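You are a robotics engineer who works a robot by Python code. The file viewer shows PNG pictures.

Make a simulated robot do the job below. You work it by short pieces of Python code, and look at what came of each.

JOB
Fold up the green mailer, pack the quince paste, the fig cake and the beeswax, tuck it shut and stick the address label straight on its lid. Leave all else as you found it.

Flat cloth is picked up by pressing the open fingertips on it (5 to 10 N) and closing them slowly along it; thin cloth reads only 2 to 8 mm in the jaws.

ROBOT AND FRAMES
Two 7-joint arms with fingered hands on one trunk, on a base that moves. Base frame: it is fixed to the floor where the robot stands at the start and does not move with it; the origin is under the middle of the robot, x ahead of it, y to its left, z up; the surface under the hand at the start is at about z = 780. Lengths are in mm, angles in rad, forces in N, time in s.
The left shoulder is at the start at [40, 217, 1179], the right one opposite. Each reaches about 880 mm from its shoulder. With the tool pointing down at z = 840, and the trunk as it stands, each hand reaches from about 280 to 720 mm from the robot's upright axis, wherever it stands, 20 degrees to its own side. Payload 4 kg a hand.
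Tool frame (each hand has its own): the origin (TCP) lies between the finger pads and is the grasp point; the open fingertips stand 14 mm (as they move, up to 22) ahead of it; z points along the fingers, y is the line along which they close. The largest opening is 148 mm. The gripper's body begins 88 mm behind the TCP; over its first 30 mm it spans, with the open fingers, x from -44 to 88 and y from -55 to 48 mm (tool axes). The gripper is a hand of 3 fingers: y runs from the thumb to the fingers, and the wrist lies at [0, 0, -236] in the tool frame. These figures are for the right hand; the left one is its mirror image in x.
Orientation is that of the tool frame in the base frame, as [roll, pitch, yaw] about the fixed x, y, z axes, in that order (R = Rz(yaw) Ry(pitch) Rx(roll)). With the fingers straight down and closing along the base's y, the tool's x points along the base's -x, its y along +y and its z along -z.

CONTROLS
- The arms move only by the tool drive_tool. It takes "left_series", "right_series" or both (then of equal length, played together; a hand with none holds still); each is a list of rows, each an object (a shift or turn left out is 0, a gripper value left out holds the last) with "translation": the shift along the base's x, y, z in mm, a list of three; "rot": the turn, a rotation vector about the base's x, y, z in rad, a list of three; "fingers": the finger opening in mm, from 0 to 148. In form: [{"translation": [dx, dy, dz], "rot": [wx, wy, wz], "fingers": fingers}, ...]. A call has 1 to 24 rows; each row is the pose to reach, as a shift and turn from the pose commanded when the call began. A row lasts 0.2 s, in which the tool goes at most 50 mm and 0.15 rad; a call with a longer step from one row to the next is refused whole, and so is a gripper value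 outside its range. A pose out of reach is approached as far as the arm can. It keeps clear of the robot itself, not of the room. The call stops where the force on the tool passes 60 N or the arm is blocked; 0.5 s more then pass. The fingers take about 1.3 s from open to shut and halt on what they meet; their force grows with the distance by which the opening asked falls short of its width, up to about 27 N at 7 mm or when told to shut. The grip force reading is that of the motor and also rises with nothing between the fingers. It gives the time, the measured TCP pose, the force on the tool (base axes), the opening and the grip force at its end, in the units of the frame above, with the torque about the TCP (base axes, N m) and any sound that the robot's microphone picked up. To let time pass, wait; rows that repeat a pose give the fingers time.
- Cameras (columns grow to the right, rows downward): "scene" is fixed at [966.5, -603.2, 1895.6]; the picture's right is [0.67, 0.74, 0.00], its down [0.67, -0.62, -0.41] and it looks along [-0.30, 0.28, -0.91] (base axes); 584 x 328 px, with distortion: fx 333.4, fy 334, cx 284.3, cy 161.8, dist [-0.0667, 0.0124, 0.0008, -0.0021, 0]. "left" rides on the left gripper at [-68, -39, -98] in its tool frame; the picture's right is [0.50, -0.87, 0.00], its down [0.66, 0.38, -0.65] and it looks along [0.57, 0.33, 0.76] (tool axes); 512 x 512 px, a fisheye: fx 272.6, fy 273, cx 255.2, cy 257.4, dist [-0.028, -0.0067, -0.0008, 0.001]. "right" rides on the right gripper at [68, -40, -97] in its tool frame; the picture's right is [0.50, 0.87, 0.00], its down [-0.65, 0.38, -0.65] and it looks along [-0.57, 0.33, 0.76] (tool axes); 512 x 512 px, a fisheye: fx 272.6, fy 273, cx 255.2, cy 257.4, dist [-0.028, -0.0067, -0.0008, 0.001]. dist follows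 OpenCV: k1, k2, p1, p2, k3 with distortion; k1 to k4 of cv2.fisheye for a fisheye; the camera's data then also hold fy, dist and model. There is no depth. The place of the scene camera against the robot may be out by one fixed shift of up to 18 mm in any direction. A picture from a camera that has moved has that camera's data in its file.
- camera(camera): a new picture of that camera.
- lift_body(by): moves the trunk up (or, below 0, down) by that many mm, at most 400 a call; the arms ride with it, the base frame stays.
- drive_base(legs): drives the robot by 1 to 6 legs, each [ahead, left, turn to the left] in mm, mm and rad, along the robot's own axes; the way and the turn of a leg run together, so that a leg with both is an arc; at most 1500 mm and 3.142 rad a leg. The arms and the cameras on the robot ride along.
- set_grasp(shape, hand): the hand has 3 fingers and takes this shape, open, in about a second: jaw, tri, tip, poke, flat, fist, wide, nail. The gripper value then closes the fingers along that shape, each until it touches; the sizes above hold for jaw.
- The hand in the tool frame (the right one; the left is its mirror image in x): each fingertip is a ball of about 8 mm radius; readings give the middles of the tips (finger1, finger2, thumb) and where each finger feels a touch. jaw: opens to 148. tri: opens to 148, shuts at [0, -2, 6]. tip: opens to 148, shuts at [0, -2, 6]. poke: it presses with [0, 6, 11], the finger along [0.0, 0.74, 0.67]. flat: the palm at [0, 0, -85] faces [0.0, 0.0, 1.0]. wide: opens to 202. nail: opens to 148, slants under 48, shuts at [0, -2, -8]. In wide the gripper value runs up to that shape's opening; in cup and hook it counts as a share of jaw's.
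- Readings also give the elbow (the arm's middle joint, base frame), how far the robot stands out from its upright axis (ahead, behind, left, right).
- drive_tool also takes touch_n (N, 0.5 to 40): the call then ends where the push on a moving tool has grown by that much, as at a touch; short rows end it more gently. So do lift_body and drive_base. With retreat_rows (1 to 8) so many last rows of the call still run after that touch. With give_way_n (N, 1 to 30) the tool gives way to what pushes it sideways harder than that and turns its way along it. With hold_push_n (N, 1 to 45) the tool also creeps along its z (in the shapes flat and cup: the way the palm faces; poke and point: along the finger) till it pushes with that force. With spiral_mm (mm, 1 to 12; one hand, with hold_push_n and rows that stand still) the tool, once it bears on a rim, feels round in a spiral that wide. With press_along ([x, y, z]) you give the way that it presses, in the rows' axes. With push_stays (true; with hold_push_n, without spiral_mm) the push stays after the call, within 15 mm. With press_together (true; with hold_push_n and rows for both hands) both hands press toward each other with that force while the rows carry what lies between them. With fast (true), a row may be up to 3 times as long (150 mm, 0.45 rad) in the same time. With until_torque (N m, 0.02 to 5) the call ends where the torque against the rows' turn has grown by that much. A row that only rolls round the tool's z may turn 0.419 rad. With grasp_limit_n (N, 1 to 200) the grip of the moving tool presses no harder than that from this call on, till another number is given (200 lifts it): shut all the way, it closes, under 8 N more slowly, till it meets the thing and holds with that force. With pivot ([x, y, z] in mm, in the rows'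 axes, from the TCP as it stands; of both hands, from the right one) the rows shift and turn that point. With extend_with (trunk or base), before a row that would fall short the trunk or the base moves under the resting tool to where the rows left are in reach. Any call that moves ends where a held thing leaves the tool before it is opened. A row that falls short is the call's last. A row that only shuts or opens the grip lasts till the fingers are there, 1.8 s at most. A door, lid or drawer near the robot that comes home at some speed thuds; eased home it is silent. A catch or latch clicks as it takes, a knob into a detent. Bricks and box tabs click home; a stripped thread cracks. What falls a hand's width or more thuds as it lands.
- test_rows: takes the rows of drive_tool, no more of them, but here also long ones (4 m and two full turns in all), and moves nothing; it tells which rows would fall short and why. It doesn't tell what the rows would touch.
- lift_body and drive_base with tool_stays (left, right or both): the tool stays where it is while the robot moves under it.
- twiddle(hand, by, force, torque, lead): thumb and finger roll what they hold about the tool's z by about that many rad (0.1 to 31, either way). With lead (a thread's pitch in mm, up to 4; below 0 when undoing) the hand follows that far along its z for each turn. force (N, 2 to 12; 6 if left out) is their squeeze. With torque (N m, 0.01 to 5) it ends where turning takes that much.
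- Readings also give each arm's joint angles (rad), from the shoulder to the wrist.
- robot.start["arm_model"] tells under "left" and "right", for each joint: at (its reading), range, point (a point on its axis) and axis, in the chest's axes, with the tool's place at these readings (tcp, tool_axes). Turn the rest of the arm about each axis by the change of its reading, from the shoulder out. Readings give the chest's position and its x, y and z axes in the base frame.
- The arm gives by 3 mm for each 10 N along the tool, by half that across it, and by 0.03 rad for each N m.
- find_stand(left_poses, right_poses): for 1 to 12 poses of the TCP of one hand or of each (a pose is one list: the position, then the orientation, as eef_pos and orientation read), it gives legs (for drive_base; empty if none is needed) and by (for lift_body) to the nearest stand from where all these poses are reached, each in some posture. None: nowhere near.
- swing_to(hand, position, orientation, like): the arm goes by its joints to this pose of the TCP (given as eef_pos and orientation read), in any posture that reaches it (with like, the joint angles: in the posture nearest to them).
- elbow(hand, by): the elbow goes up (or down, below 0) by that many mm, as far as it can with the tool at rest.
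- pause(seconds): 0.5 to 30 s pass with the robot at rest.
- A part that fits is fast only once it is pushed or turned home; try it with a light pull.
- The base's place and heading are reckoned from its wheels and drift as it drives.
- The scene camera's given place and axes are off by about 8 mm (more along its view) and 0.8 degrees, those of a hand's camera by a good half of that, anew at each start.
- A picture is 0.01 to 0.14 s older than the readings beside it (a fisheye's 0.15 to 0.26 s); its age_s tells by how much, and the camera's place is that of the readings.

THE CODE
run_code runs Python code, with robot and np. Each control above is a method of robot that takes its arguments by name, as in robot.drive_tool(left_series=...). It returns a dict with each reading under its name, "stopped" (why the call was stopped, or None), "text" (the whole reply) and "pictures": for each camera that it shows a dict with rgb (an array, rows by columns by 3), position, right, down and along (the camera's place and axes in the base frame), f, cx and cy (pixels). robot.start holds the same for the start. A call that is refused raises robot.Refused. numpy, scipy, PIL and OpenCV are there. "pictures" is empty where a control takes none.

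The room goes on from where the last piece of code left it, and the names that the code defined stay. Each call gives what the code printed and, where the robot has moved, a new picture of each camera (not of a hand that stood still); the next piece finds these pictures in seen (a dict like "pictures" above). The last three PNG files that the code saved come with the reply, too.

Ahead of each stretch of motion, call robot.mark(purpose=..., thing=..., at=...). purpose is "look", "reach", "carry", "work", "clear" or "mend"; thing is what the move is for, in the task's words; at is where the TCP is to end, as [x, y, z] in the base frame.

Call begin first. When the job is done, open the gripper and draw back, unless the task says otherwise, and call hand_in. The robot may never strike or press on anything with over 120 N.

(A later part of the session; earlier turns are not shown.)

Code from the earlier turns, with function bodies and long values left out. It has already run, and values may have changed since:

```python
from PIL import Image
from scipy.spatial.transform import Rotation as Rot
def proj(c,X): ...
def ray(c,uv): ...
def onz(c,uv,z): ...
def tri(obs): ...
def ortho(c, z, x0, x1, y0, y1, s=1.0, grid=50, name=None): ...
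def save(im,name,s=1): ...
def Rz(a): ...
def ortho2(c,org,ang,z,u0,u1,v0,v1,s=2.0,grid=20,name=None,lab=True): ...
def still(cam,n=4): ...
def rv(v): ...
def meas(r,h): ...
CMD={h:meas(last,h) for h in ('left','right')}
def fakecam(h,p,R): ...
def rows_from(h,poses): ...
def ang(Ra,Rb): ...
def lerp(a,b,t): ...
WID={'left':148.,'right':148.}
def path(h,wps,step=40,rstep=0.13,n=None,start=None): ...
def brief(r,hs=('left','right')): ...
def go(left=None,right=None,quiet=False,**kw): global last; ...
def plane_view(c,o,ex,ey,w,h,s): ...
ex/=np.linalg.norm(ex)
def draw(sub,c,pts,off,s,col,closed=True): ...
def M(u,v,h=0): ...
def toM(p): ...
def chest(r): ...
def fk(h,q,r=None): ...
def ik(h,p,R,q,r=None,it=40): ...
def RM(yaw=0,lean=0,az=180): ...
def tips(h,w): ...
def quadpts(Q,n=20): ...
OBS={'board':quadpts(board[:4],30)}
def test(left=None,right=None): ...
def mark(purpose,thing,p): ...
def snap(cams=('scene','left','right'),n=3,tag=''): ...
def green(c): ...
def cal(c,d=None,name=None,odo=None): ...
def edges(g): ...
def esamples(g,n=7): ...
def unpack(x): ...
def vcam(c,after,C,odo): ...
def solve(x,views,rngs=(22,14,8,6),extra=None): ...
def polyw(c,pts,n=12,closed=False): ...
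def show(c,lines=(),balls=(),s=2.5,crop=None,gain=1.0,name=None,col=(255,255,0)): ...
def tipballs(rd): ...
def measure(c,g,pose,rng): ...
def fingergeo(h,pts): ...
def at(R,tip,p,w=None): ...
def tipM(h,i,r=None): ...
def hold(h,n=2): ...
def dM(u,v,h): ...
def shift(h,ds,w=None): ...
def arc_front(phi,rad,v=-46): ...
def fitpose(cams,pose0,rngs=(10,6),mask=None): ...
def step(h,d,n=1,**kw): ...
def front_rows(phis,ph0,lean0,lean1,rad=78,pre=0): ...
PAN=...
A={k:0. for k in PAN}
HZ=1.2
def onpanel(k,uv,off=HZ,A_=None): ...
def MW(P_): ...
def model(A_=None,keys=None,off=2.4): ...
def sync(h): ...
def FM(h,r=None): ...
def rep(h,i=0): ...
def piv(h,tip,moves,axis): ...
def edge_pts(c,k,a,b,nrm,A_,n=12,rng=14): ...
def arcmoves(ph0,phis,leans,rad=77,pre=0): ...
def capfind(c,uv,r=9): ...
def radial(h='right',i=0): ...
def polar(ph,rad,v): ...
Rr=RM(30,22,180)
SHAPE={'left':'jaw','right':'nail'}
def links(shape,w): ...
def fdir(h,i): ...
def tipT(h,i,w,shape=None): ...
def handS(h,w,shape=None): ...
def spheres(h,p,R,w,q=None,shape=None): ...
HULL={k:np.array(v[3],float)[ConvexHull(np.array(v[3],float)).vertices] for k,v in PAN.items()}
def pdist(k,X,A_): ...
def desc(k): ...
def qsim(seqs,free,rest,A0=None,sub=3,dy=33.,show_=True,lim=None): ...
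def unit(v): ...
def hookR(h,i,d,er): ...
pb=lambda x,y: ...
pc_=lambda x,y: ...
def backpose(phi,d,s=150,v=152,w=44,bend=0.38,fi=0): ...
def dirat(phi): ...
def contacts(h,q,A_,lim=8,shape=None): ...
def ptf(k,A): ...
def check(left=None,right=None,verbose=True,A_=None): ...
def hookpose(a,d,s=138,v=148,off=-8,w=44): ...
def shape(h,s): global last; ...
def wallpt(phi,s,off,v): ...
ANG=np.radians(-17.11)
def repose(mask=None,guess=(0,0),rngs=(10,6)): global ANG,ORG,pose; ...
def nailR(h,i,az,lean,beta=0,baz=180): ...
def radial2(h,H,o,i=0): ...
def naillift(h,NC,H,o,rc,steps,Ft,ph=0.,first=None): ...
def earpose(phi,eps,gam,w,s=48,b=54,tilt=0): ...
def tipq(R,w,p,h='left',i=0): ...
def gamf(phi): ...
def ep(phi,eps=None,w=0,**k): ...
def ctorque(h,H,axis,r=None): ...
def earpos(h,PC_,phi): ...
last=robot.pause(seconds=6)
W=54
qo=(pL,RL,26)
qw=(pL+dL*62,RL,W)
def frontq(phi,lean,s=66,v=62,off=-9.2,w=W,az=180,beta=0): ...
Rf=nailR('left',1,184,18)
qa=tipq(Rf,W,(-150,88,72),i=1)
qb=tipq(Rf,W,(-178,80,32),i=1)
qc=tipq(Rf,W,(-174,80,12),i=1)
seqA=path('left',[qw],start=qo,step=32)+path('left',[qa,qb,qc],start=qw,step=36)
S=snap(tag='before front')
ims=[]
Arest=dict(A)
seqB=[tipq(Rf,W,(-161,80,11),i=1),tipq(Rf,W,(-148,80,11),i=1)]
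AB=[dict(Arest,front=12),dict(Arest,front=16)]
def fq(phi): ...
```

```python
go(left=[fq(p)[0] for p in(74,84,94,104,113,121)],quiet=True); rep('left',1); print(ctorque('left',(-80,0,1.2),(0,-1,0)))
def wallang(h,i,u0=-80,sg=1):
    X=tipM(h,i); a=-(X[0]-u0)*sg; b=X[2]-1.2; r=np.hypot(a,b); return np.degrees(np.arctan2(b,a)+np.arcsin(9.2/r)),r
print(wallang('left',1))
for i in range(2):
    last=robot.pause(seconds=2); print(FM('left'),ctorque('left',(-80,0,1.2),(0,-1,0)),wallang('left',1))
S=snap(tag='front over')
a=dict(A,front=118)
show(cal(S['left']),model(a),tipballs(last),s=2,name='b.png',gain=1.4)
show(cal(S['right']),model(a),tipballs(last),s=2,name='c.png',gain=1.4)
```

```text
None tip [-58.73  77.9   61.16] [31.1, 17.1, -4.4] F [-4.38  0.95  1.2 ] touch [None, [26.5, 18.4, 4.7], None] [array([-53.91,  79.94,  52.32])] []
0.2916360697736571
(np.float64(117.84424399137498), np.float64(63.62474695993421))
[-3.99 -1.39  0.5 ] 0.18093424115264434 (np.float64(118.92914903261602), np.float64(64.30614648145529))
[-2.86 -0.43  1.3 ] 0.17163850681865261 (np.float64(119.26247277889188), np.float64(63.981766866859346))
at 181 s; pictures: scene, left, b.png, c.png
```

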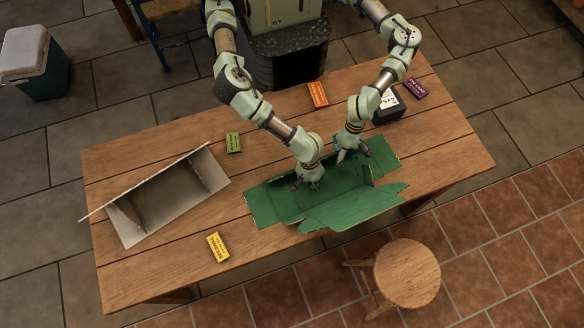

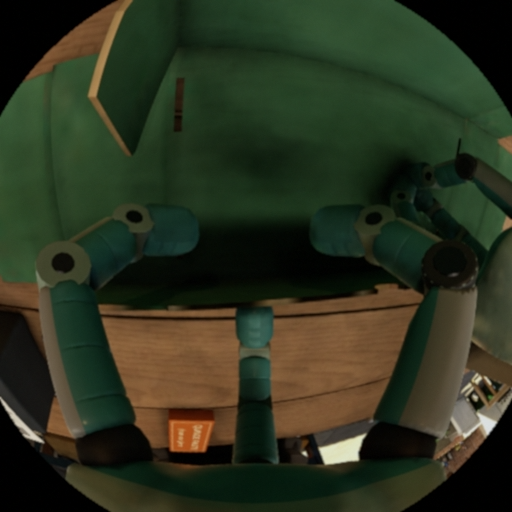

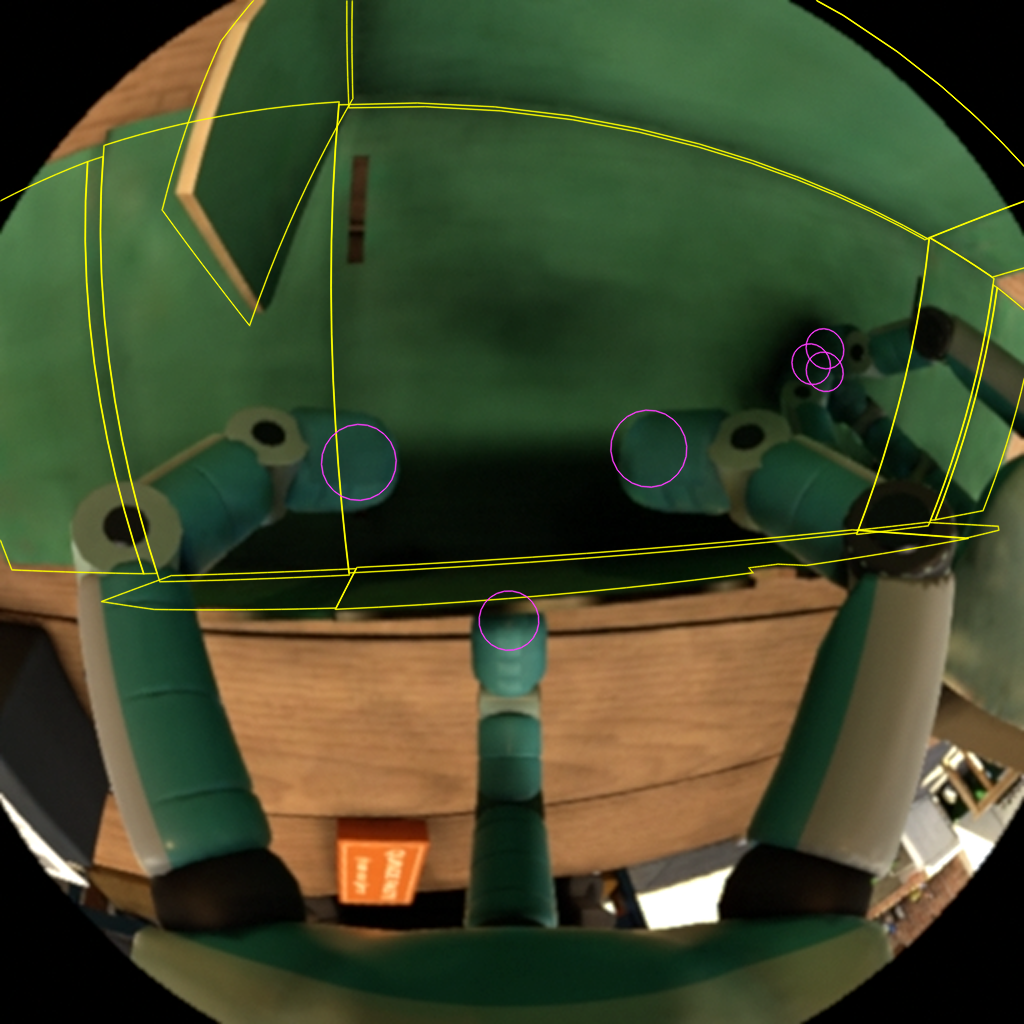

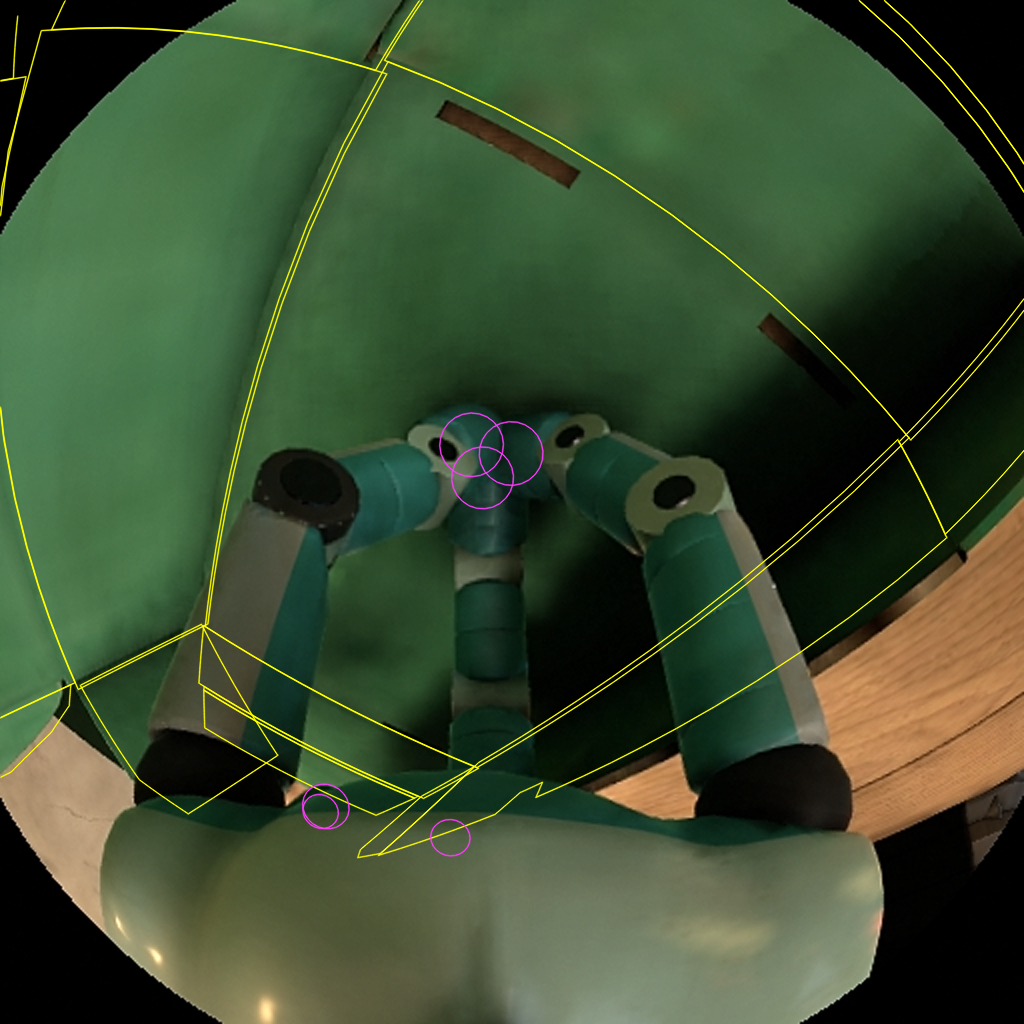

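```python
def feq(eps,az,lean,beta,phi=88,b=60,s=54,off=-9.2,w=W):
    a=dict(A,front=phi,feL=eps); return at(nailR('left',1,az,lean,beta,180),tipT('left',1,w),MW(onpanel('feL',(-80-s,123+b),HZ+off,a)),w),a
qe,_=feq(0,170,20,0,off=-20)
seq=[fq(106)[0],fq(92)[0],fq(80)[0]]; seq+=path('left',[qe],start=seq[-1],step=36)
check(left=seq[2:],A_=dict(A,front=88))
mark('reach','green mailer: front left ear',qe[0])
go(left=seq,quiet=True); rep('left',1)
S=snap(tag='front rest')
a=dict(A,front=88)
show(cal(S['left']),model(a),tipballs(last),s=2,name='b.png',gain=1.4)
show(cal(S['right']),model(a),tipballs(last),s=2,name='c.png',gain=1.4)
show(cal(S['scene']),model(a),tipballs(last),s=5,crop=(230,110,430,260),name='a.png',gain=1.3)
```

```text
4 rows {'l -ik': (-0.2, 0), 'l table': (46, 3, 'f1.2'), 'l front': (9, 0, 'f1.2'), 'hands': (43, 0, 'f2.0', 'palm'), 'l disp': (81, 3, 'f0.1'), 'l feL': (11, 2, 'f1.2')}
  left [ 1.64  0.51 -1.85  1.81 -2.31  1.43 -0.17] elbow [-235.  448.  352.]
None tip [-105.12  179.45   49.26] [30.7, 16.8, -3.8] F [0.2  0.38 0.  ] touch None [] []
at 182 s; pictures: scene, left, b.png, c.png, a.png
```

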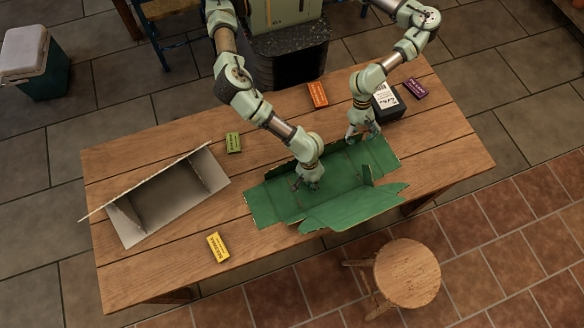

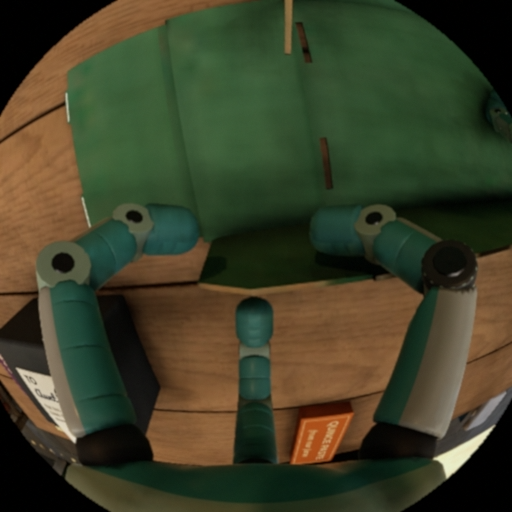

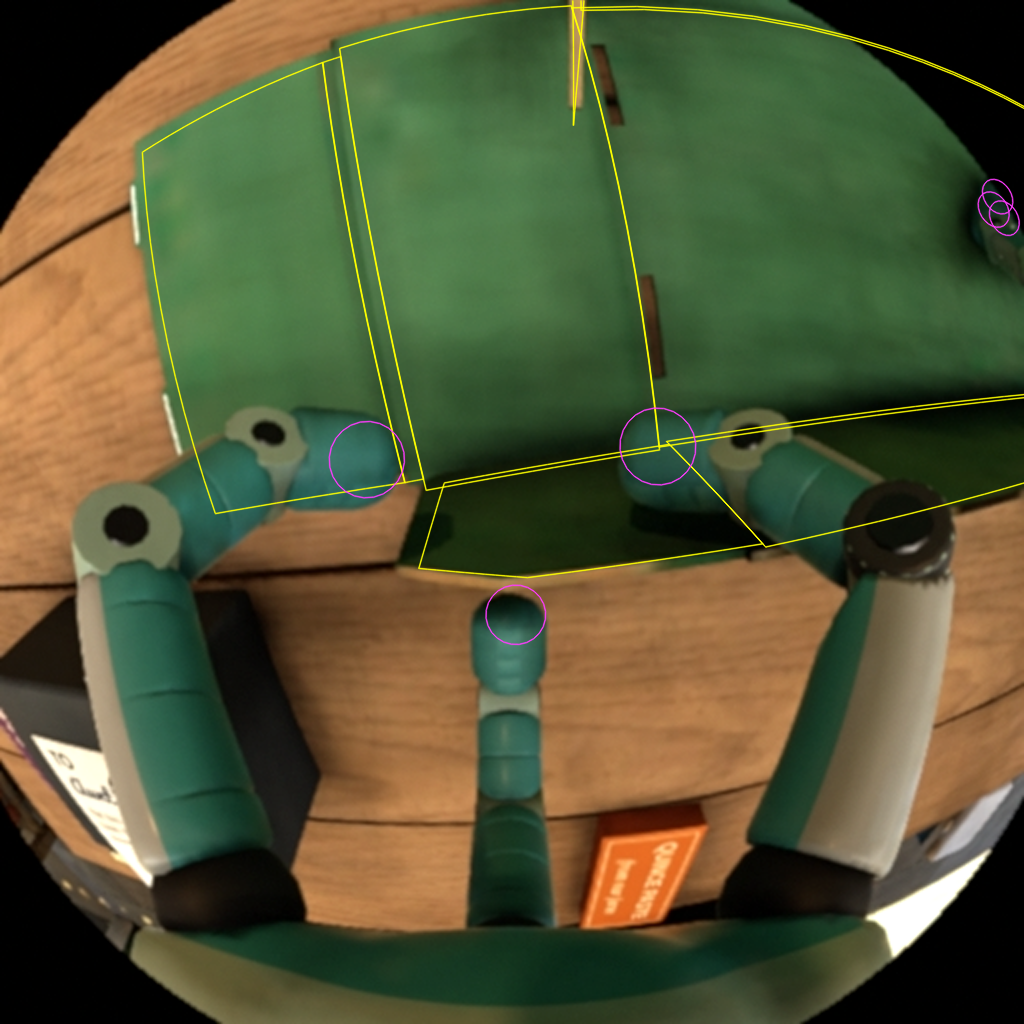

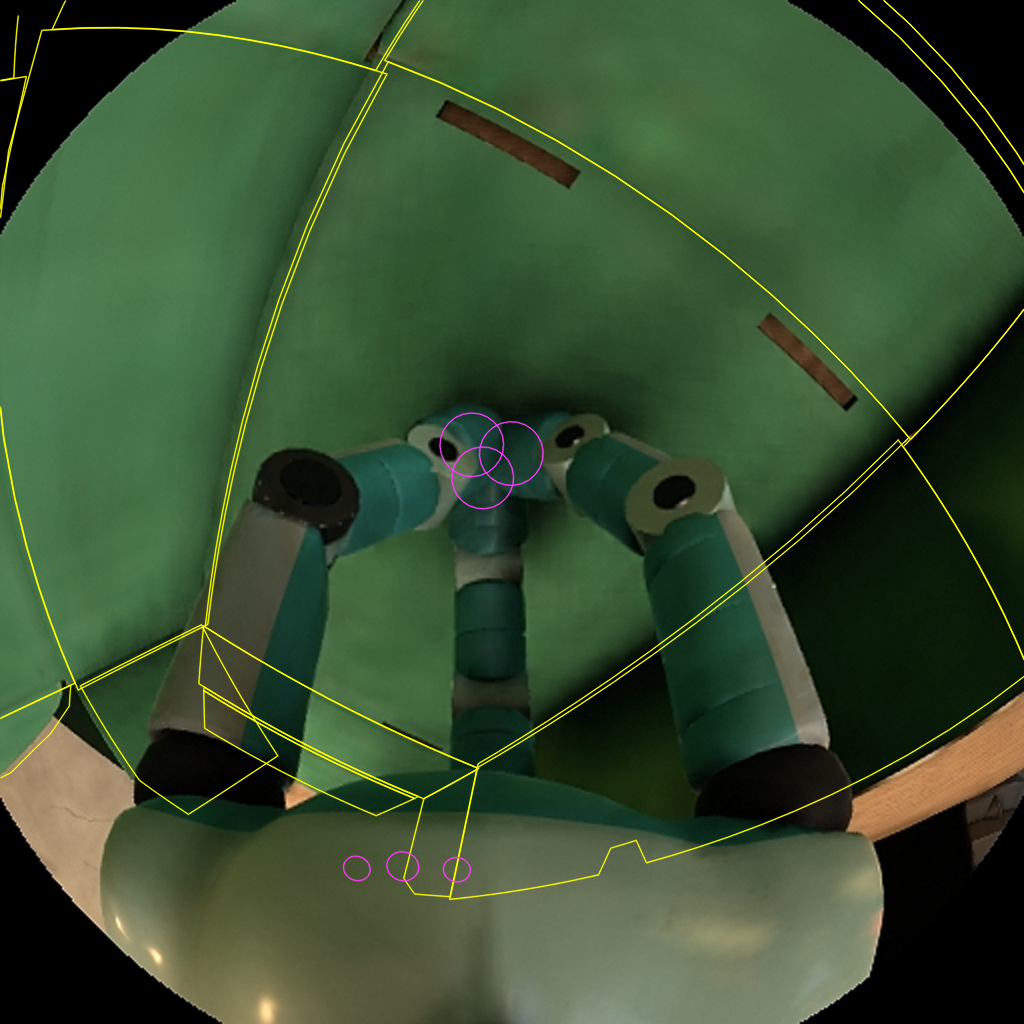

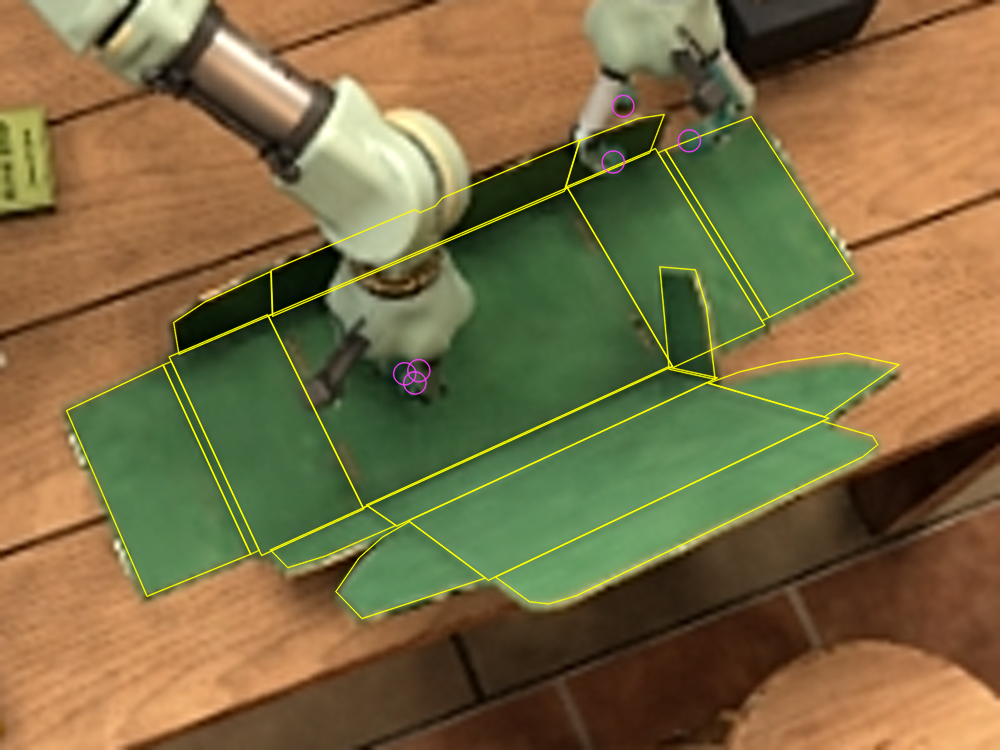

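```python
A['front']=87.
def feS(l1,azE,be,wE=W):
    seq=[];AA=[]
    q,a=feq(0,166,20,0,phi=87,b=64,s=32,off=-13); seq.append(q); AA.append(a)
    for e in np.r_[10:121:11]:
        t=e/120; q,a=feq(e,166+(azE-166)*t,20+(l1-20)*t,be*t,phi=88,b=64,s=32,w=W+(wE-W)*t); seq.append(q); AA.append(a)
    return seq,AA
for l1,azE,be in[(20,95,0),(32,95,0),(32,100,-8),(40,95,-5)]:
    seq,AA=feS(l1,azE,be); print(l1,azE,be); check(left=seq,A_=AA)
```

```text
20 95 0
12 rows {'l -ik': (-0.0, 0), 'l disp': (64, 2, 'f1.0'), 'l table': (24, 0, 'f1.2'), 'l feL': (0, 1, 'f1.2'), 'hands': (26, 11, 'cam', 'body-150'), 'l beL': (-10, 6, 'f0.2'), 'l front': (4, 11, 'f2.1')}
  left [ 1.54  0.23 -1.78  1.09 -1.64  1.27 -2.03] elbow [-212.  346.  319.]
32 95 0
12 rows {'l -ik': (-0.1, 5), 'l disp': (64, 2, 'f1.0'), 'l table': (24, 0, 'f1.2'), 'l feL': (0, 1, 'f1.2'), 'hands': (57, 11, 'cam', 'body-205'), 'l beL': (-9, 6, 'f0.2'), 'l front': (6, 11, 'f2.1')}
  left [ 1.47  0.35 -1.68  1.19 -1.55  1.11 -2.06] elbow [-220.  391.  297.]
32 100 -8
12 rows {'l -ik': (-0.1, 5), 'l disp': (65, 2, 'f1.0'), 'l table': (24, 0, 'f1.2'), 'l feL': (0, 1, 'f1.2'), 'hands': (50, 11, 'f2.1', 'f1.0'), 'l beL': (-11, 7, 'f0.1')}
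  left [ 1.46  0.3  -1.65  1.04 -1.51  1.25 -2.08] elbow [-217.  371.  293.]
40 95 -5
12 rows {'l -ik': (-0.1, 4), 'l disp': (64, 2, 'f1.0'), 'l table': (23, 11, 'f1.1'), 'l feL': (0, 1, 'f1.2'), 'hands': (61, 11, 'f2.2', 'f1.0'), 'l beL': (-8, 6, 'f0.2')}
  left [ 1.4   0.38 -1.59  1.11 -1.42  1.15 -2.21] elbow [-225.  400.  277.]
at 182 s; pictures: none, as the robot has not moved
```

```python
from scipy.optimize import least_squares
print({k:v.shape for k,v in OBS.items()})
from scipy.spatial import cKDTree
OBT={k:cKDTree(toM(v)) for k,v in OBS.items()}
def pdist2(k,X,Rt):
    R,t=Rt; q=(X-t)@R; Pn=HULL[k]; E=np.roll(Pn,-1,0)-Pn
    D=q[:,None,:2]-Pn[None]; tt=np.clip((D*E).sum(-1)/(E*E).sum(-1),0,1)
    d2=np.sqrt(((D-tt[...,None]*E)**2).sum(-1).min(1)); ins=((E[None,:,0]*D[...,1]-E[None,:,1]*D[...,0])>0).all(1)
    d2[ins]=0; return np.hypot(d2,np.abs(q[:,2]-HZ))-HZ
def shoulder(h): return toM(fk(h,np.array(last[h+'_joint angles']))[2][1])
def optpath(h,K,R0,w0,shp=None,other=None,margin=7,smooth=60,wrange=None,first=None,lastR=None,pref=6,reach=632,extra=None,verbose=True,wsm=0.25,nfev=30,skip=()):
    """K: keys dict(A,p,i or tp,touch); tip i (or tool point tp) at p (mailer). Finds the turn (and opening) of the hand at each key."""
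    shp=shp or SHAPE[h]; n=len(K); Q=Rz(-ANG); sh=shoulder(h); oh='left' if h=='right' else 'right'
    if not isinstance(R0,list): R0=[R0]*n
    if np.isscalar(w0): w0=[w0]*n
    if other is None: other=spheres(oh,CMD[oh][0],CMD[oh][1],WID[oh],np.array(last[oh+'_joint angles']))
    OS=np.c_[toM(other[:,:3]),other[:,3]]; nm=np.array(handS(h,40,shp)[1])
    TF=[{k:ptf(k,q['A']) for k in PAN if k not in skip} for q in K]
    def pose(j,x):
        R=rv(x[:3])@R0[j]; w=w0[j]+(x[3]*100 if wrange else 0); q=K[j]
        if wrange: w=float(np.clip(w,*q.get('wr',wrange)))
        tp=q['tp'] if 'tp' in q else tipT(h,q['i'],w,shp); return at(R,tp,MW(np.array(q['p'],float)),w)
    MG=[]
    for q in K:
        m={}
        for k in PAN:
            mm=np.full(len(nm),float(q.get('margin',margin))); mm[[not s.startswith('f') for s in nm]]+=6
            if k in q.get('touch',()):
                for i in np.atleast_1d(q.get('ti',q.get('i',0))):
                    ix=np.where(nm=='f%d.2'%i)[0]; mm[ix]=[2,0.5,-0.5,-20]; mm[np.where(nm=='f%d.1'%i)[0][-2:]]=[5,3]
            m[k]=mm
        MG.append(m)
    def res(j,x):
        p,R,w=pose(j,x); S=handS(h,w,shp)[0]; X=toM(p)+S[:,:3]@(Q@R).T; r=S[:,3]; o=[]
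        for k in TF[j]: o.append(np.maximum(MG[j][k]-(pdist2(k,X,TF[j][k])-r),0))
        tb=np.maximum(5-(X[:,2]-r),0)
        if 'table' in K[j].get('touch',()): tb=np.maximum(np.where(nm=='f%d.2'%K[j].get('i',0),0,4)-(X[:,2]-r),0)
        o.append(tb)
        o.append(0.5*np.maximum(25-((np.linalg.norm(X[:,None]-OS[None,:,:3],axis=2)-OS[None,:,3]).min(1)-r),0))
        for k in OBT: o.append(0.5*np.maximum(25-(OBT[k].query(X)[0]-r),0))
        wr=toM(p)-236*(Q@R)[:,2]; o.append([max(np.linalg.norm(wr-sh)-reach,0)])
        o=[np.sqrt((np.asarray(a)**2).sum()+1e-9) for a in o]
        ex=list(extra(j,toM(p),Q@R,w)) if extra else []
        return np.r_[o,x[:3]*pref,x[3]*pref,ex]
    def sm(X):
        Rs=[rv(X[j,:3])@R0[j] for j in range(n)]; ws=[w0[j]+(X[j,3]*100 if wrange else 0) for j in range(n)]
        if first is not None: Rs=[first[1]]+Rs; ws=[first[2]]+ws
        if lastR is not None: Rs=Rs+[lastR[1]]; ws=ws+[lastR[2]]
        D=np.array([np.r_[Rot.from_matrix(b@a.T).as_rotvec()*smooth,(wb-wa)*wsm] for a,b,wa,wb in zip(Rs,Rs[1:],ws,ws[1:])]).reshape(-1,4)
        return np.r_[0.5*D.ravel(),np.diff(D,axis=0).ravel()*0.7]
    def F(x): X=x.reshape(n,4); return np.concatenate([res(j,X[j]) for j in range(n)]+[sm(X)])
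    def J(x):
        X=x.reshape(n,4); r0=[res(j,X[j]) for j in range(n)]; s0=sm(X); L=np.r_[0,np.cumsum([len(a) for a in r0])]; Jm=np.zeros((L[-1]+len(s0),4*n))
        for j in range(n):
            for c in range(4):
                Y=X.copy(); Y[j,c]+=2e-3; Jm[L[j]:L[j+1],4*j+c]=(res(j,Y[j])-r0[j])/2e-3; Jm[L[-1]:,4*j+c]=(sm(Y)-s0)/2e-3
        return Jm
    s=least_squares(F,np.zeros(4*n),jac=J,max_nfev=nfev); X=s.x.reshape(n,4); out=[pose(j,X[j]) for j in range(n)]
    if verbose:
        print('cost %.0f'%s.cost)
        for j,q in enumerate(out): print(' ',j,'d',(-(Q@q[1])[:,2]).round(2),'f0az %.0f'%np.degrees(np.arctan2(*(Q@q[1]@fdir(h,0))[[1,0]])),'w %.0f'%q[2],'turn %.2f'%(ang(out[j-1][1],q[1]) if j else 0),contacts(h,q,K[j]['A'],5,shp))
    return out
K=[];R0=[]
for e in np.r_[0,10:121:11]:
    t=e/120; a=dict(A,front=87 if e==0 else 89,feL=e); b=np.interp(e,[0,25,55,120],[64,64,52,52]); s=np.interp(e,[0,25,55,120],[32,32,40,46])
    K.append(dict(A=a,p=onpanel('feL',(-80-s,123+b),HZ-(13 if e==0 else 9.2),a),i=1,touch=['feL'])); R0.append(nailR('left',1,166-66*t,20+12*t,8))
seq=optpath('left',K,R0,48,wrange=(24,60),first=(CMD['left'][0],CMD['left'][1],W)); check(left=seq,A_=[k['A'] for k in K])
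```

```text
{'board': (900, 3), 'disp': (352, 3)}
cost 41
  0 d [-0.37  0.09  0.93] f0az 47 w 52 turn 0.00 ['feL~f1.2 4']
  1 d [-0.4   0.12  0.91] f0az 43 w 50 turn 0.09 ['feL~f1.2 -0']
  2 d [-0.42  0.15  0.9 ] f0az 39 w 48 turn 0.09 ['feL~f1.2 0']
  3 d [-0.44  0.18  0.88] f0az 35 w 46 turn 0.08 ['feL~f1.2 -0']
  4 d [-0.45  0.21  0.87] f0az 31 w 44 turn 0.08 ['feL~f1.2 0']
  5 d [-0.46  0.25  0.85] f0az 27 w 42 turn 0.08 ['feL~f1.2 -0']
  6 d [-0.46  0.28  0.84] f0az 23 w 40 turn 0.07 ['feL~f1.2 0']
  7 d [-0.47  0.3   0.83] f0az 20 w 38 turn 0.06 ['feL~f1.2 0']
  8 d [-0.46  0.33  0.83] f0az 17 w 40 turn 0.06 ['feL~f1.2 0']
  9 d [-0.44  0.35  0.82] f0az 14 w 41 turn 0.05 ['feL~f1.2 0']
  10 d [-0.43  0.37  0.82] f0az 12 w 43 turn 0.04 ['feL~f1.2 -0']
  11 d [-0.42  0.38  0.82] f0az 10 w 44 turn 0.03 ['feL~f1.2 -0']
12 rows {'l -ik': (-0.2, 11), 'l disp': (66, 2, 'f1.0'), 'l table': (23, 2, 'f1.1'), 'l front': (11, 0, 'f2.1'), 'l feL': (0, 1, 'f1.2'), 'hands': (43, 11, 'f2.1', 'f1.0'), 'l beL': (8, 7, 'f0.1')}
  left [ 1.58  0.42 -1.86  1.61 -2.24  0.93 -0.78] elbow [-224.  415.  329.]
at 182 s; pictures: none, as the robot has not moved
```

```python
mark('work','green mailer: front left ear',seq[-1][0])
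pre=path('left',[seq[0]],step=20)
go(left=pre+seq[1:6],quiet=True); rep('left',1)
if np.linalg.norm(FM('left'))<7:
    go(left=seq[6:],quiet=True); rep('left',1); last=robot.pause(seconds=3); rep('left',1)
seqFE=seq
S=snap(tag='feL over')
a=dict(A,front=88,feL=117)
show(cal(S['left']),model(a),tipballs(last),s=2,name='b.png',gain=1.4)
show(cal(S['scene']),model(a),tipballs(last),s=5,crop=(230,110,430,260),name='a.png',gain=1.3)
```

```text
None tip [-46.13 159.85  36.5 ] [24.9, 15.5, -7.2] F [-0.23  1.08  1.1 ] touch [None, [24.4, 9.2, 0.0], None] [array([-43.49, 152.01,  31.65])] []
None tip [-33.95 106.    42.28] [26.7, 15.7, -8.2] F [0.09 1.39 0.6 ] touch [None, [27.7, 9.0, -6.0], None] [array([-36.91,  99.66,  40.95])] []
None tip [-32.63 104.43  43.01] [24.9, 14.6, -7.9] F [ 0.13  1.08 -0.01] touch [None, [26.9, 7.9, -7.4], None] [array([-37.08,  99.04,  42.55])] []
at 189 s; pictures: scene, left, b.png, a.png
```

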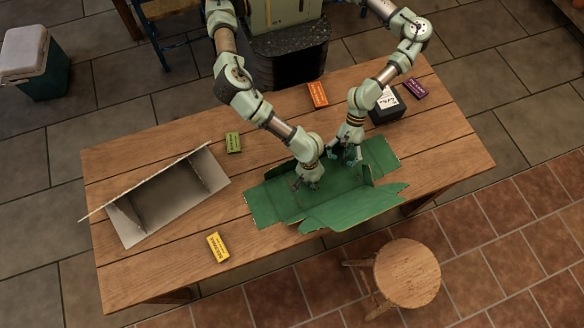

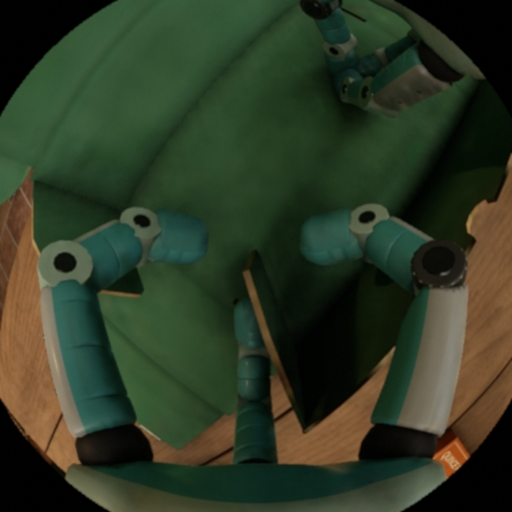

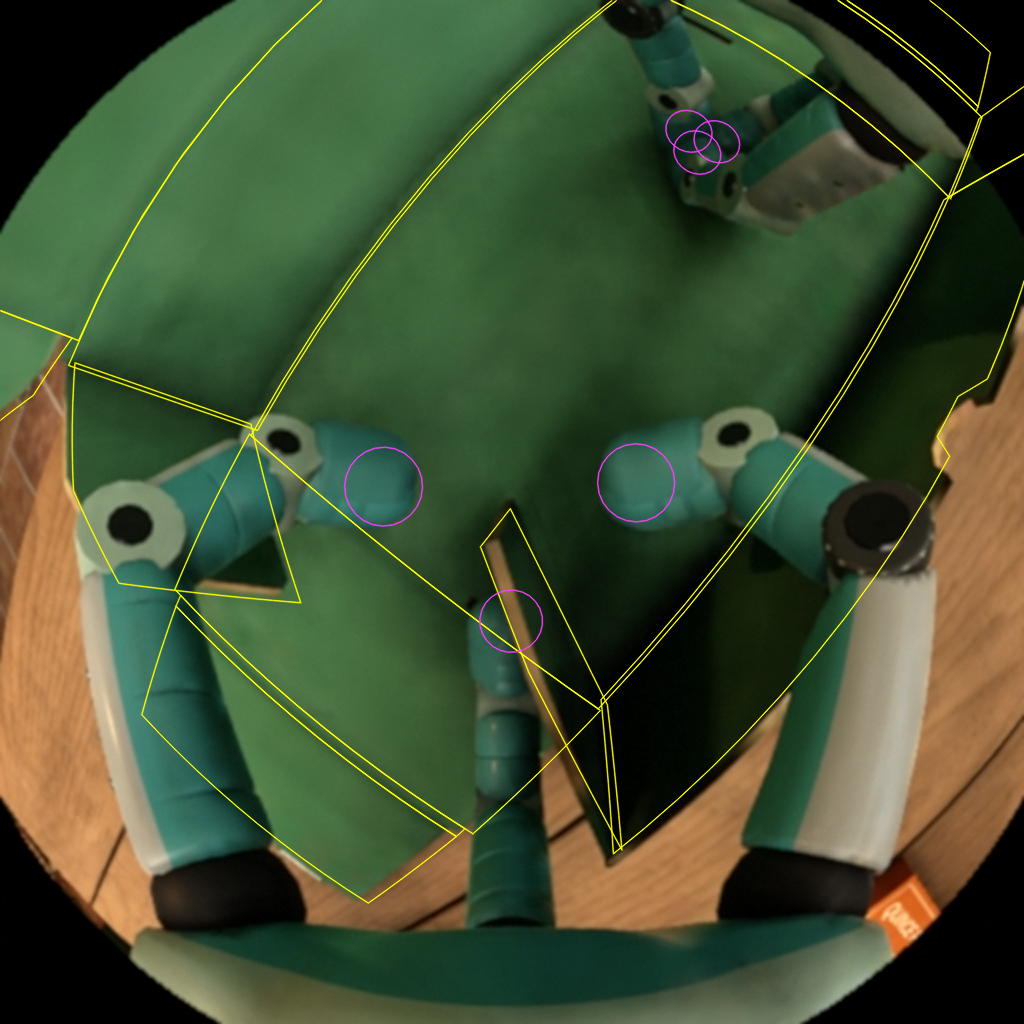

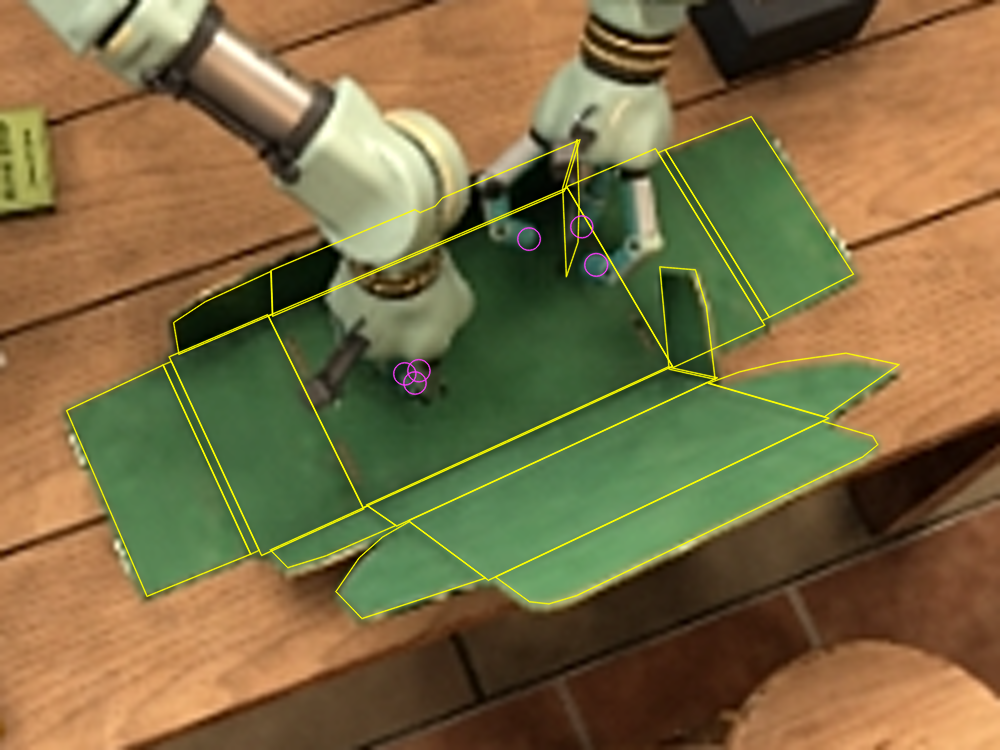

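```python
A['feL']=89.
Rr=RM(60,30,180); otherR=spheres('right',*at(Rr,[0,0,-8],M(-80,-30,62)),0)
def hookR0(d,phi,roll=43):
    a=np.radians(phi); es=np.array([np.cos(a),0,np.sin(a)]); n=np.array([-np.sin(a),0,np.cos(a)])
    return hookR('left',0,d,-n*np.cos(np.radians(roll))+es*np.sin(np.radians(roll)))
K=[];R0=[];TG=[]
for phi,lb in[(58,0),(68,5),(78,7),(88,7),(98,7),(108,7),(119,7)]:
    a=dict(A,back=phi,lid=lb,duL=lb,beL=-2 if phi<80 else -5)
    K.append(dict(A=a,p=onpanel('beL',(80+52,123+54),HZ+9.2,a),i=1,ti=[0,1],touch=['beL','duL'])); R0.append(hookR0(dirat(phi),phi))
def ex(j,p,R,w):
    Rt=ptf('duL',K[j]['A']); q=(p+R@tipT('left',0,w,'nail')-Rt[1])@Rt[0]
    edge=np.interp(q[0]-80,[88,106,146],[136,158,185.5]); return [2*(q[2]-(HZ-9.2)),max(q[1]-(edge-12),0)]
seq=optpath('left',K,R0,66,wrange=(50,84),other=otherR,extra=ex,reach=636)
for q,k in zip(seq,K):
    Rt=ptf('duL',k['A']); print(((toM(q[0]+q[1]@tipT('left',0,q[2]))-Rt[1])@Rt[0]-[80,0,0]).round(),toM(q[0]-236*q[1][:,2]).round())
check(left=seq)
```

```text
Traceback (most recent call last):
  File "code93", line 2, in <module>
    Rr=RM(60,30,180); otherR=spheres('right',*at(Rr,[0,0,-8],M(-80,-30,62)),0)
                             ~~~~~~~^^^^^^^^^^^^^^^^^^^^^^^^^^^^^^^^^^^^^^^^^^
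  File "code45", line 28, in spheres
    pts=fk(h,q)[2]
        ~~^^^^^
  File "code9", line 9, in fk
    Ri=rv(a*(q[i]-m['at'][i])); t=T@(p-Ri@p)+t; T=T@Ri
             ~^^^
TypeError: 'int' object is not subscriptable
at 189 s; pictures: none, as the robot has not moved
```

```python
Rr=RM(60,30,180); otherR=spheres('right',*at(Rr,[0,0,-8],M(-80,-30,62),0))
def hookR0(d,phi,roll=43):
    a=np.radians(phi); es=np.array([np.cos(a),0,np.sin(a)]); n=np.array([-np.sin(a),0,np.cos(a)])
    return hookR('left',0,d,-n*np.cos(np.radians(roll))+es*np.sin(np.radians(roll)))
K=[];R0=[];TG=[]
for phi,lb in[(58,0),(68,5),(78,7),(88,7),(98,7),(108,7),(119,7)]:
    a=dict(A,back=phi,lid=lb,duL=lb,beL=-2 if phi<80 else -5)
    K.append(dict(A=a,p=onpanel('beL',(80+52,123+54),HZ+9.2,a),i=1,ti=[0,1],touch=['beL','duL'])); R0.append(hookR0(dirat(phi),phi))
def ex(j,p,R,w):
    Rt=ptf('duL',K[j]['A']); q=(p+R@tipT('left',0,w,'nail')-Rt[1])@Rt[0]
    edge=np.interp(q[0]-80,[88,106,146],[136,158,185.5]); return [2*(q[2]-(HZ-9.2)),max(q[1]-(edge-12),0)]
seq=optpath('left',K,R0,66,wrange=(50,84),other=otherR,extra=ex,reach=636)
for q,k in zip(seq,K):
    Rt=ptf('duL',k['A']); print(((toM(q[0]+q[1]@tipT('left',0,q[2]))-Rt[1])@Rt[0]-[80,0,0]).round(),toM(q[0]-236*q[1][:,2]).round())
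check(left=seq)
```

```text
cost 300
  0 d [-0.32  0.89  0.32] f0az 13 w 84 turn 0.00 ['beL~f1.2 -0', 'duL~f0.2 -3']
  1 d [-0.27  0.94  0.21] f0az 8 w 84 turn 0.30 ['beL~f1.2 -0', 'duL~f0.2 -1']
  2 d [-0.21  0.97  0.15] f0az 4 w 82 turn 0.24 ['beL~f1.2 -0', 'duL~f0.2 0']
  3 d [-0.19  0.97  0.13] f0az -1 w 79 turn 0.20 ['beL~f1.2 0', 'duL~f0.2 1']
  4 d [-0.18  0.97  0.14] f0az -9 w 78 turn 0.17 ['beL~f1.2 -0', 'duL~f0.2 1']
  5 d [-0.19  0.96  0.18] f0az -29 w 78 turn 0.17 ['beL~f1.2 -0', 'duL~f0.2 1']
  6 d [-0.21  0.95  0.23] f0az -70 w 80 turn 0.19 ['beL~f1.1 -0', 'duL~f0.2 2']
[137. 176.  -8.] [ 36. 381. 173.]
[138. 171. -10.] [ 27. 394. 151.]
[136. 169.  -9.] [ 20. 401. 136.]
[134. 166.  -9.] [ 11. 403. 127.]
[132. 163.  -9.] [ -3. 402. 123.]
[131. 158.  -9.] [-20. 398. 125.]
[131. 151. -10.] [-39. 392. 125.]
7 rows {'l -ik': (-77.9, 6), 'l disp': (-2, 6, 'fore'), 'l table': (37, 6, 'f1.2'), 'hands': (159, 6, 'f0.2', 'palm')}
  left [ 0.78  0.47 -0.53  1.11 -1.58  1.32 -2.98] elbow [-314.  449.  117.]
at 189 s; pictures: none, as the robot has not moved
```

```python
cur=(CMD['left'][0],CMD['left'][1],WID['left']); OUT={}
for fi,az0,az1 in[(1,150,175),(2,250,215),(0,10,0)]:
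    K=[];R0=[]
    for t,e in zip(np.linspace(0,1,6),(74,60,45,30,14,-3)):
        a=dict(A,back=61-5*min(1,t*2.5),beL=e)
        K.append(dict(A=a,p=onpanel('beL',(80+48,123+56),HZ+(13 if t==0 else 9.2),a),i=fi,touch=['beL']))
        R0.append(rv(dM(0,-1,0)*0.55)@rv(dM(-1,0,0)*0.25)@nailR('left',fi,az0+(az1-az0)*t,0))
    print('finger',fi); OUT[fi]=(optpath('left',K,R0,44,wrange=(0,70),first=cur,smooth=40),K); check(left=OUT[fi][0])
```

```text
finger 1
cost 114
  0 d [-0.48  0.18  0.86] f0az 25 w 70 turn 0.00 ['beL~f1.1 -2']
  1 d [-0.47  0.14  0.87] f0az 33 w 70 turn 0.14 ['beL~f1.2 0']
  2 d [-0.46  0.2   0.87] f0az 35 w 61 turn 0.09 ['beL~f1.2 -0']
  3 d [-0.44  0.31  0.84] f0az 35 w 55 turn 0.11 ['beL~f1.2 0']
  4 d [-0.43  0.43  0.8 ] f0az 32 w 53 turn 0.13 ['beL~f1.2 0']
  5 d [-0.42  0.54  0.73] f0az 29 w 53 turn 0.13 ['beL~f1.2 0']
6 rows {'l -ik': (-0.2, 3), 'l table': (31, 5, 'f1.1'), 'hands': (72, 0, 'f2.0', 'body-122')}
  left [ 1.38  0.39 -1.49  0.83 -1.56  0.91 -1.54] elbow [-226.  402.  271.]
finger 2
cost 8
  0 d [-0.44  0.35  0.83] f0az 7 w 44 turn 0.00 ['beL~f2.2 4']
  1 d [-0.45  0.33  0.83] f0az 3 w 44 turn 0.07 ['beL~f2.2 0']
  2 d [-0.46  0.31  0.83] f0az -0 w 44 turn 0.07 ['beL~f2.2 -0']
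  3 d [-0.47  0.3   0.83] f0az -4 w 44 turn 0.06 ['beL~f2.2 0']
  4 d [-0.48  0.29  0.83] f0az -7 w 44 turn 0.05 ['beL~f2.2 0']
  5 d [-0.48  0.28  0.83] f0az -9 w 44 turn 0.04 ['beL~f2.2 0']
6 rows {'l -ik': (-0.1, 0), 'l table': (23, 5, 'f1.1'), 'hands': (113, 0, 'f2.0', 'palm')}
  left [ 1.52  0.38 -1.86  0.96 -1.74  0.82 -1.83] elbow [-222.  402.  310.]
finger 0
cost 55
  0 d [-0.48  0.18  0.86] f0az 5 w 65 turn 0.00 ['beL~f0.1 -0']
  1 d [-0.5   0.08  0.86] f0az 4 w 70 turn 0.11 ['beL~f0.2 0']
  2 d [-0.5   0.04  0.86] f0az 4 w 66 turn 0.04 ['beL~f0.2 -0']
  3 d [-0.49  0.02  0.87] f0az 6 w 62 turn 0.03 ['beL~f0.2 0']
  4 d [-0.48  0.    0.88] f0az 7 w 59 turn 0.03 ['beL~f0.2 0']
  5 d [-0.47 -0.    0.88] f0az 8 w 58 turn 0.01 ['beL~f0.2 0']
6 rows {'l -ik': (-0.1, 0), 'l disp': (101, 2, 'f1.0'), 'l table': (9, 5, 'f1.2'), 'hands': (71, 0, 'f2.0', 'f1.0')}
  left [ 1.61  0.28 -2.03  1.21 -2.15  1.09 -1.07] elbow [-214.  367.  337.]
at 189 s; pictures: none, as the robot has not moved
```

```python
seqFl,Kfl=OUT[2]
q0=seqFl[0]; up=np.array([0,0,1.])
qb1=seqFE[-3]; qb2=(seqFE[-4][0]+up*14,seqFE[-4][1],44)
tr=[qb1,qb2]+path('left',[(qb2[0]+up*42+dM(14,8,0),q0[1],44),(q0[0]+up*30+dM(-24,0,0),q0[1],44),q0],start=qb2,step=30)
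check(left=tr[1:],A_=A); print([contacts('left',q,A,8) for q in tr])
HK={}
for fi in(1,0):
    K=[];R0=[]
    for t,(phi,lb) in zip(np.linspace(0,1,8),[(61,-2),(66,4),(75,8),(84,9),(93,9),(102,9),(111,9),(120,9)]):
        a=dict(A,back=phi,lid=lb,duL=max(lb,0),beL=12)
        K.append(dict(A=a,p=onpanel('duL',(80+170,170),HZ-(12 if t==0 else 9.2),a),i=fi,touch=['duL']))
        d=unit(np.array([-0.68,0.5,0.5])*(1-t)+np.array([-0.4,0.65,0.62])*t); R0.append(hookR('left',fi,d,(0.5,0.8,0.2*t)))
    print('finger',fi); HK[fi]=(optpath('left',K,R0,60,wrange=(44,90),other=otherR,smooth=50),K); check(left=HK[fi][0])
```

```text
6 rows {'l -ik': (-0.1, 3), 'l disp': (102, 1, 'f1.0'), 'l table': (37, 5, 'f1.1'), 'l feL': (3, 0, 'f1.2'), 'hands': (71, 0, 'f2.1', 'f1.0'), 'l beL': (4, 5, 'f2.2'), 'l duL': (8, 5, 'f0.1')}
  left [ 1.56  0.44 -1.84  1.26 -1.89  0.85 -1.31] elbow [-226.  421.  325.]
[['feL~f1.2 -8'], ['feL~f1.2 3'], [], [], [], [], ['beL~f2.2 4', 'duL~f0.1 8']]
finger 1
cost 7
  0 d [-0.57  0.63  0.53] f0az -92 w 53 turn 0.00 ['duL~f1.2 3']
  1 d [-0.56  0.63  0.54] f0az -93 w 55 turn 0.02 ['duL~f1.2 -0']
  2 d [-0.55  0.64  0.54] f0az -94 w 57 turn 0.02 ['duL~f1.2 -0']
  3 d [-0.54  0.64  0.54] f0az -95 w 60 turn 0.02 ['duL~f1.2 0']
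  4 d [-0.53  0.65  0.55] f0az -97 w 64 turn 0.03 ['duL~f1.2 -0']
  5 d [-0.52  0.65  0.55] f0az -99 w 67 turn 0.03 ['duL~f1.2 -0']
  6 d [-0.52  0.66  0.55] f0az -101 w 72 turn 0.04 ['duL~f1.2 -0']
  7 d [-0.51  0.66  0.55] f0az -104 w 78 turn 0.04 ['duL~f1.2 -0']
8 rows {'l -ik': (-23.6, 0), 'l table': (94, 7, 'f2.2'), 'hands': (125, 5, 'f0.1', 'body-236'), 'l disp': (95, 7, 'f2.0')}
  left [ 1.44  0.85 -1.62  2.   -2.37  0.66 -2.26] elbow [-299.  553.  301.]
finger 0
cost 7
  0 d [-0.57  0.63  0.53] f0az 44 w 53 turn 0.00 ['duL~f0.2 3']
  1 d [-0.56  0.63  0.54] f0az 43 w 55 turn 0.02 ['duL~f0.2 -0']
  2 d [-0.55  0.64  0.54] f0az 42 w 57 turn 0.02 ['duL~f0.2 -0']
  3 d [-0.54  0.64  0.54] f0az 41 w 60 turn 0.02 ['duL~f0.2 0']
  4 d [-0.53  0.65  0.55] f0az 40 w 64 turn 0.03 ['duL~f0.2 -0']
  5 d [-0.52  0.65  0.55] f0az 38 w 67 turn 0.03 ['duL~f0.2 -0']
  6 d [-0.52  0.66  0.55] f0az 37 w 72 turn 0.04 ['duL~f0.2 -0']
  7 d [-0.51  0.66  0.55] f0az 35 w 78 turn 0.04 ['duL~f0.2 -0']
8 rows {'l -ik': (-0.2, 0), 'l table': (94, 7, 'f1.2'), 'hands': (125, 5, 'f2.1', 'body-236'), 'l disp': (95, 7, 'f1.0')}
  left [ 1.42  0.85 -1.6   2.   -2.37  0.67 -0.19] elbow [-299.  553.  297.]
at 189 s; pictures: none, as the robot has not moved
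```

```python
a=dict(A,back=52,beL=-3); qend=at(seqFl[-1][1],tipT('left',2,44),MW(onpanel('beL',(80+48,123+56),HZ+9.2,a)),44)
print(contacts('left',qend,a,8),contacts('left',qend,dict(a,back=57,beL=-8),8)); check(left=[qend])
mark('mend','green mailer: back left ear (flatten it so the back wall can be folded past upright)',qend[0])
go(left=tr+seqFl[1:]+[qend],quiet=True); rep('left',2)
last=robot.pause(seconds=4); rep('left',2)
S=snap(tag='beL flat')
a=dict(A,back=52,beL=-3)
show(cal(S['left']),model(a),tipballs(last),s=2,name='b.png',gain=1.4)
show(cal(S['scene']),model(a),tipballs(last),s=5,crop=(230,110,430,280),name='a.png',gain=1.3)
```

```text
['beL~f2.2 0'] ['beL~f2.2 1', 'duL~f0.0 8']
1 rows {'l -ik': (-0.1, 0), 'l table': (22, 0, 'f1.1'), 'hands': (178, 0, 'f2.0', 'f1.0')}
  left [ 1.52  0.37 -1.88  0.94 -1.71  0.81 -1.85] elbow [-221.  398.  309.]
None tip [103.73 178.26  36.79] [0.2, -29.4, -6.9] F [-1.06 -0.64  0.9 ] touch [None, None, [-5.0, -25.5, -0.1]] [array([112.63, 176.27,  34.45])] []
None tip [104.07 177.97  36.42] [0.2, -29.4, -6.9] F [-0.87  0.31  0.55] touch [None, None, [-4.6, -24.7, 0.3]] [array([113.43, 176.75,  33.62])] []
at 196 s; pictures: scene, left, b.png, a.png
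```

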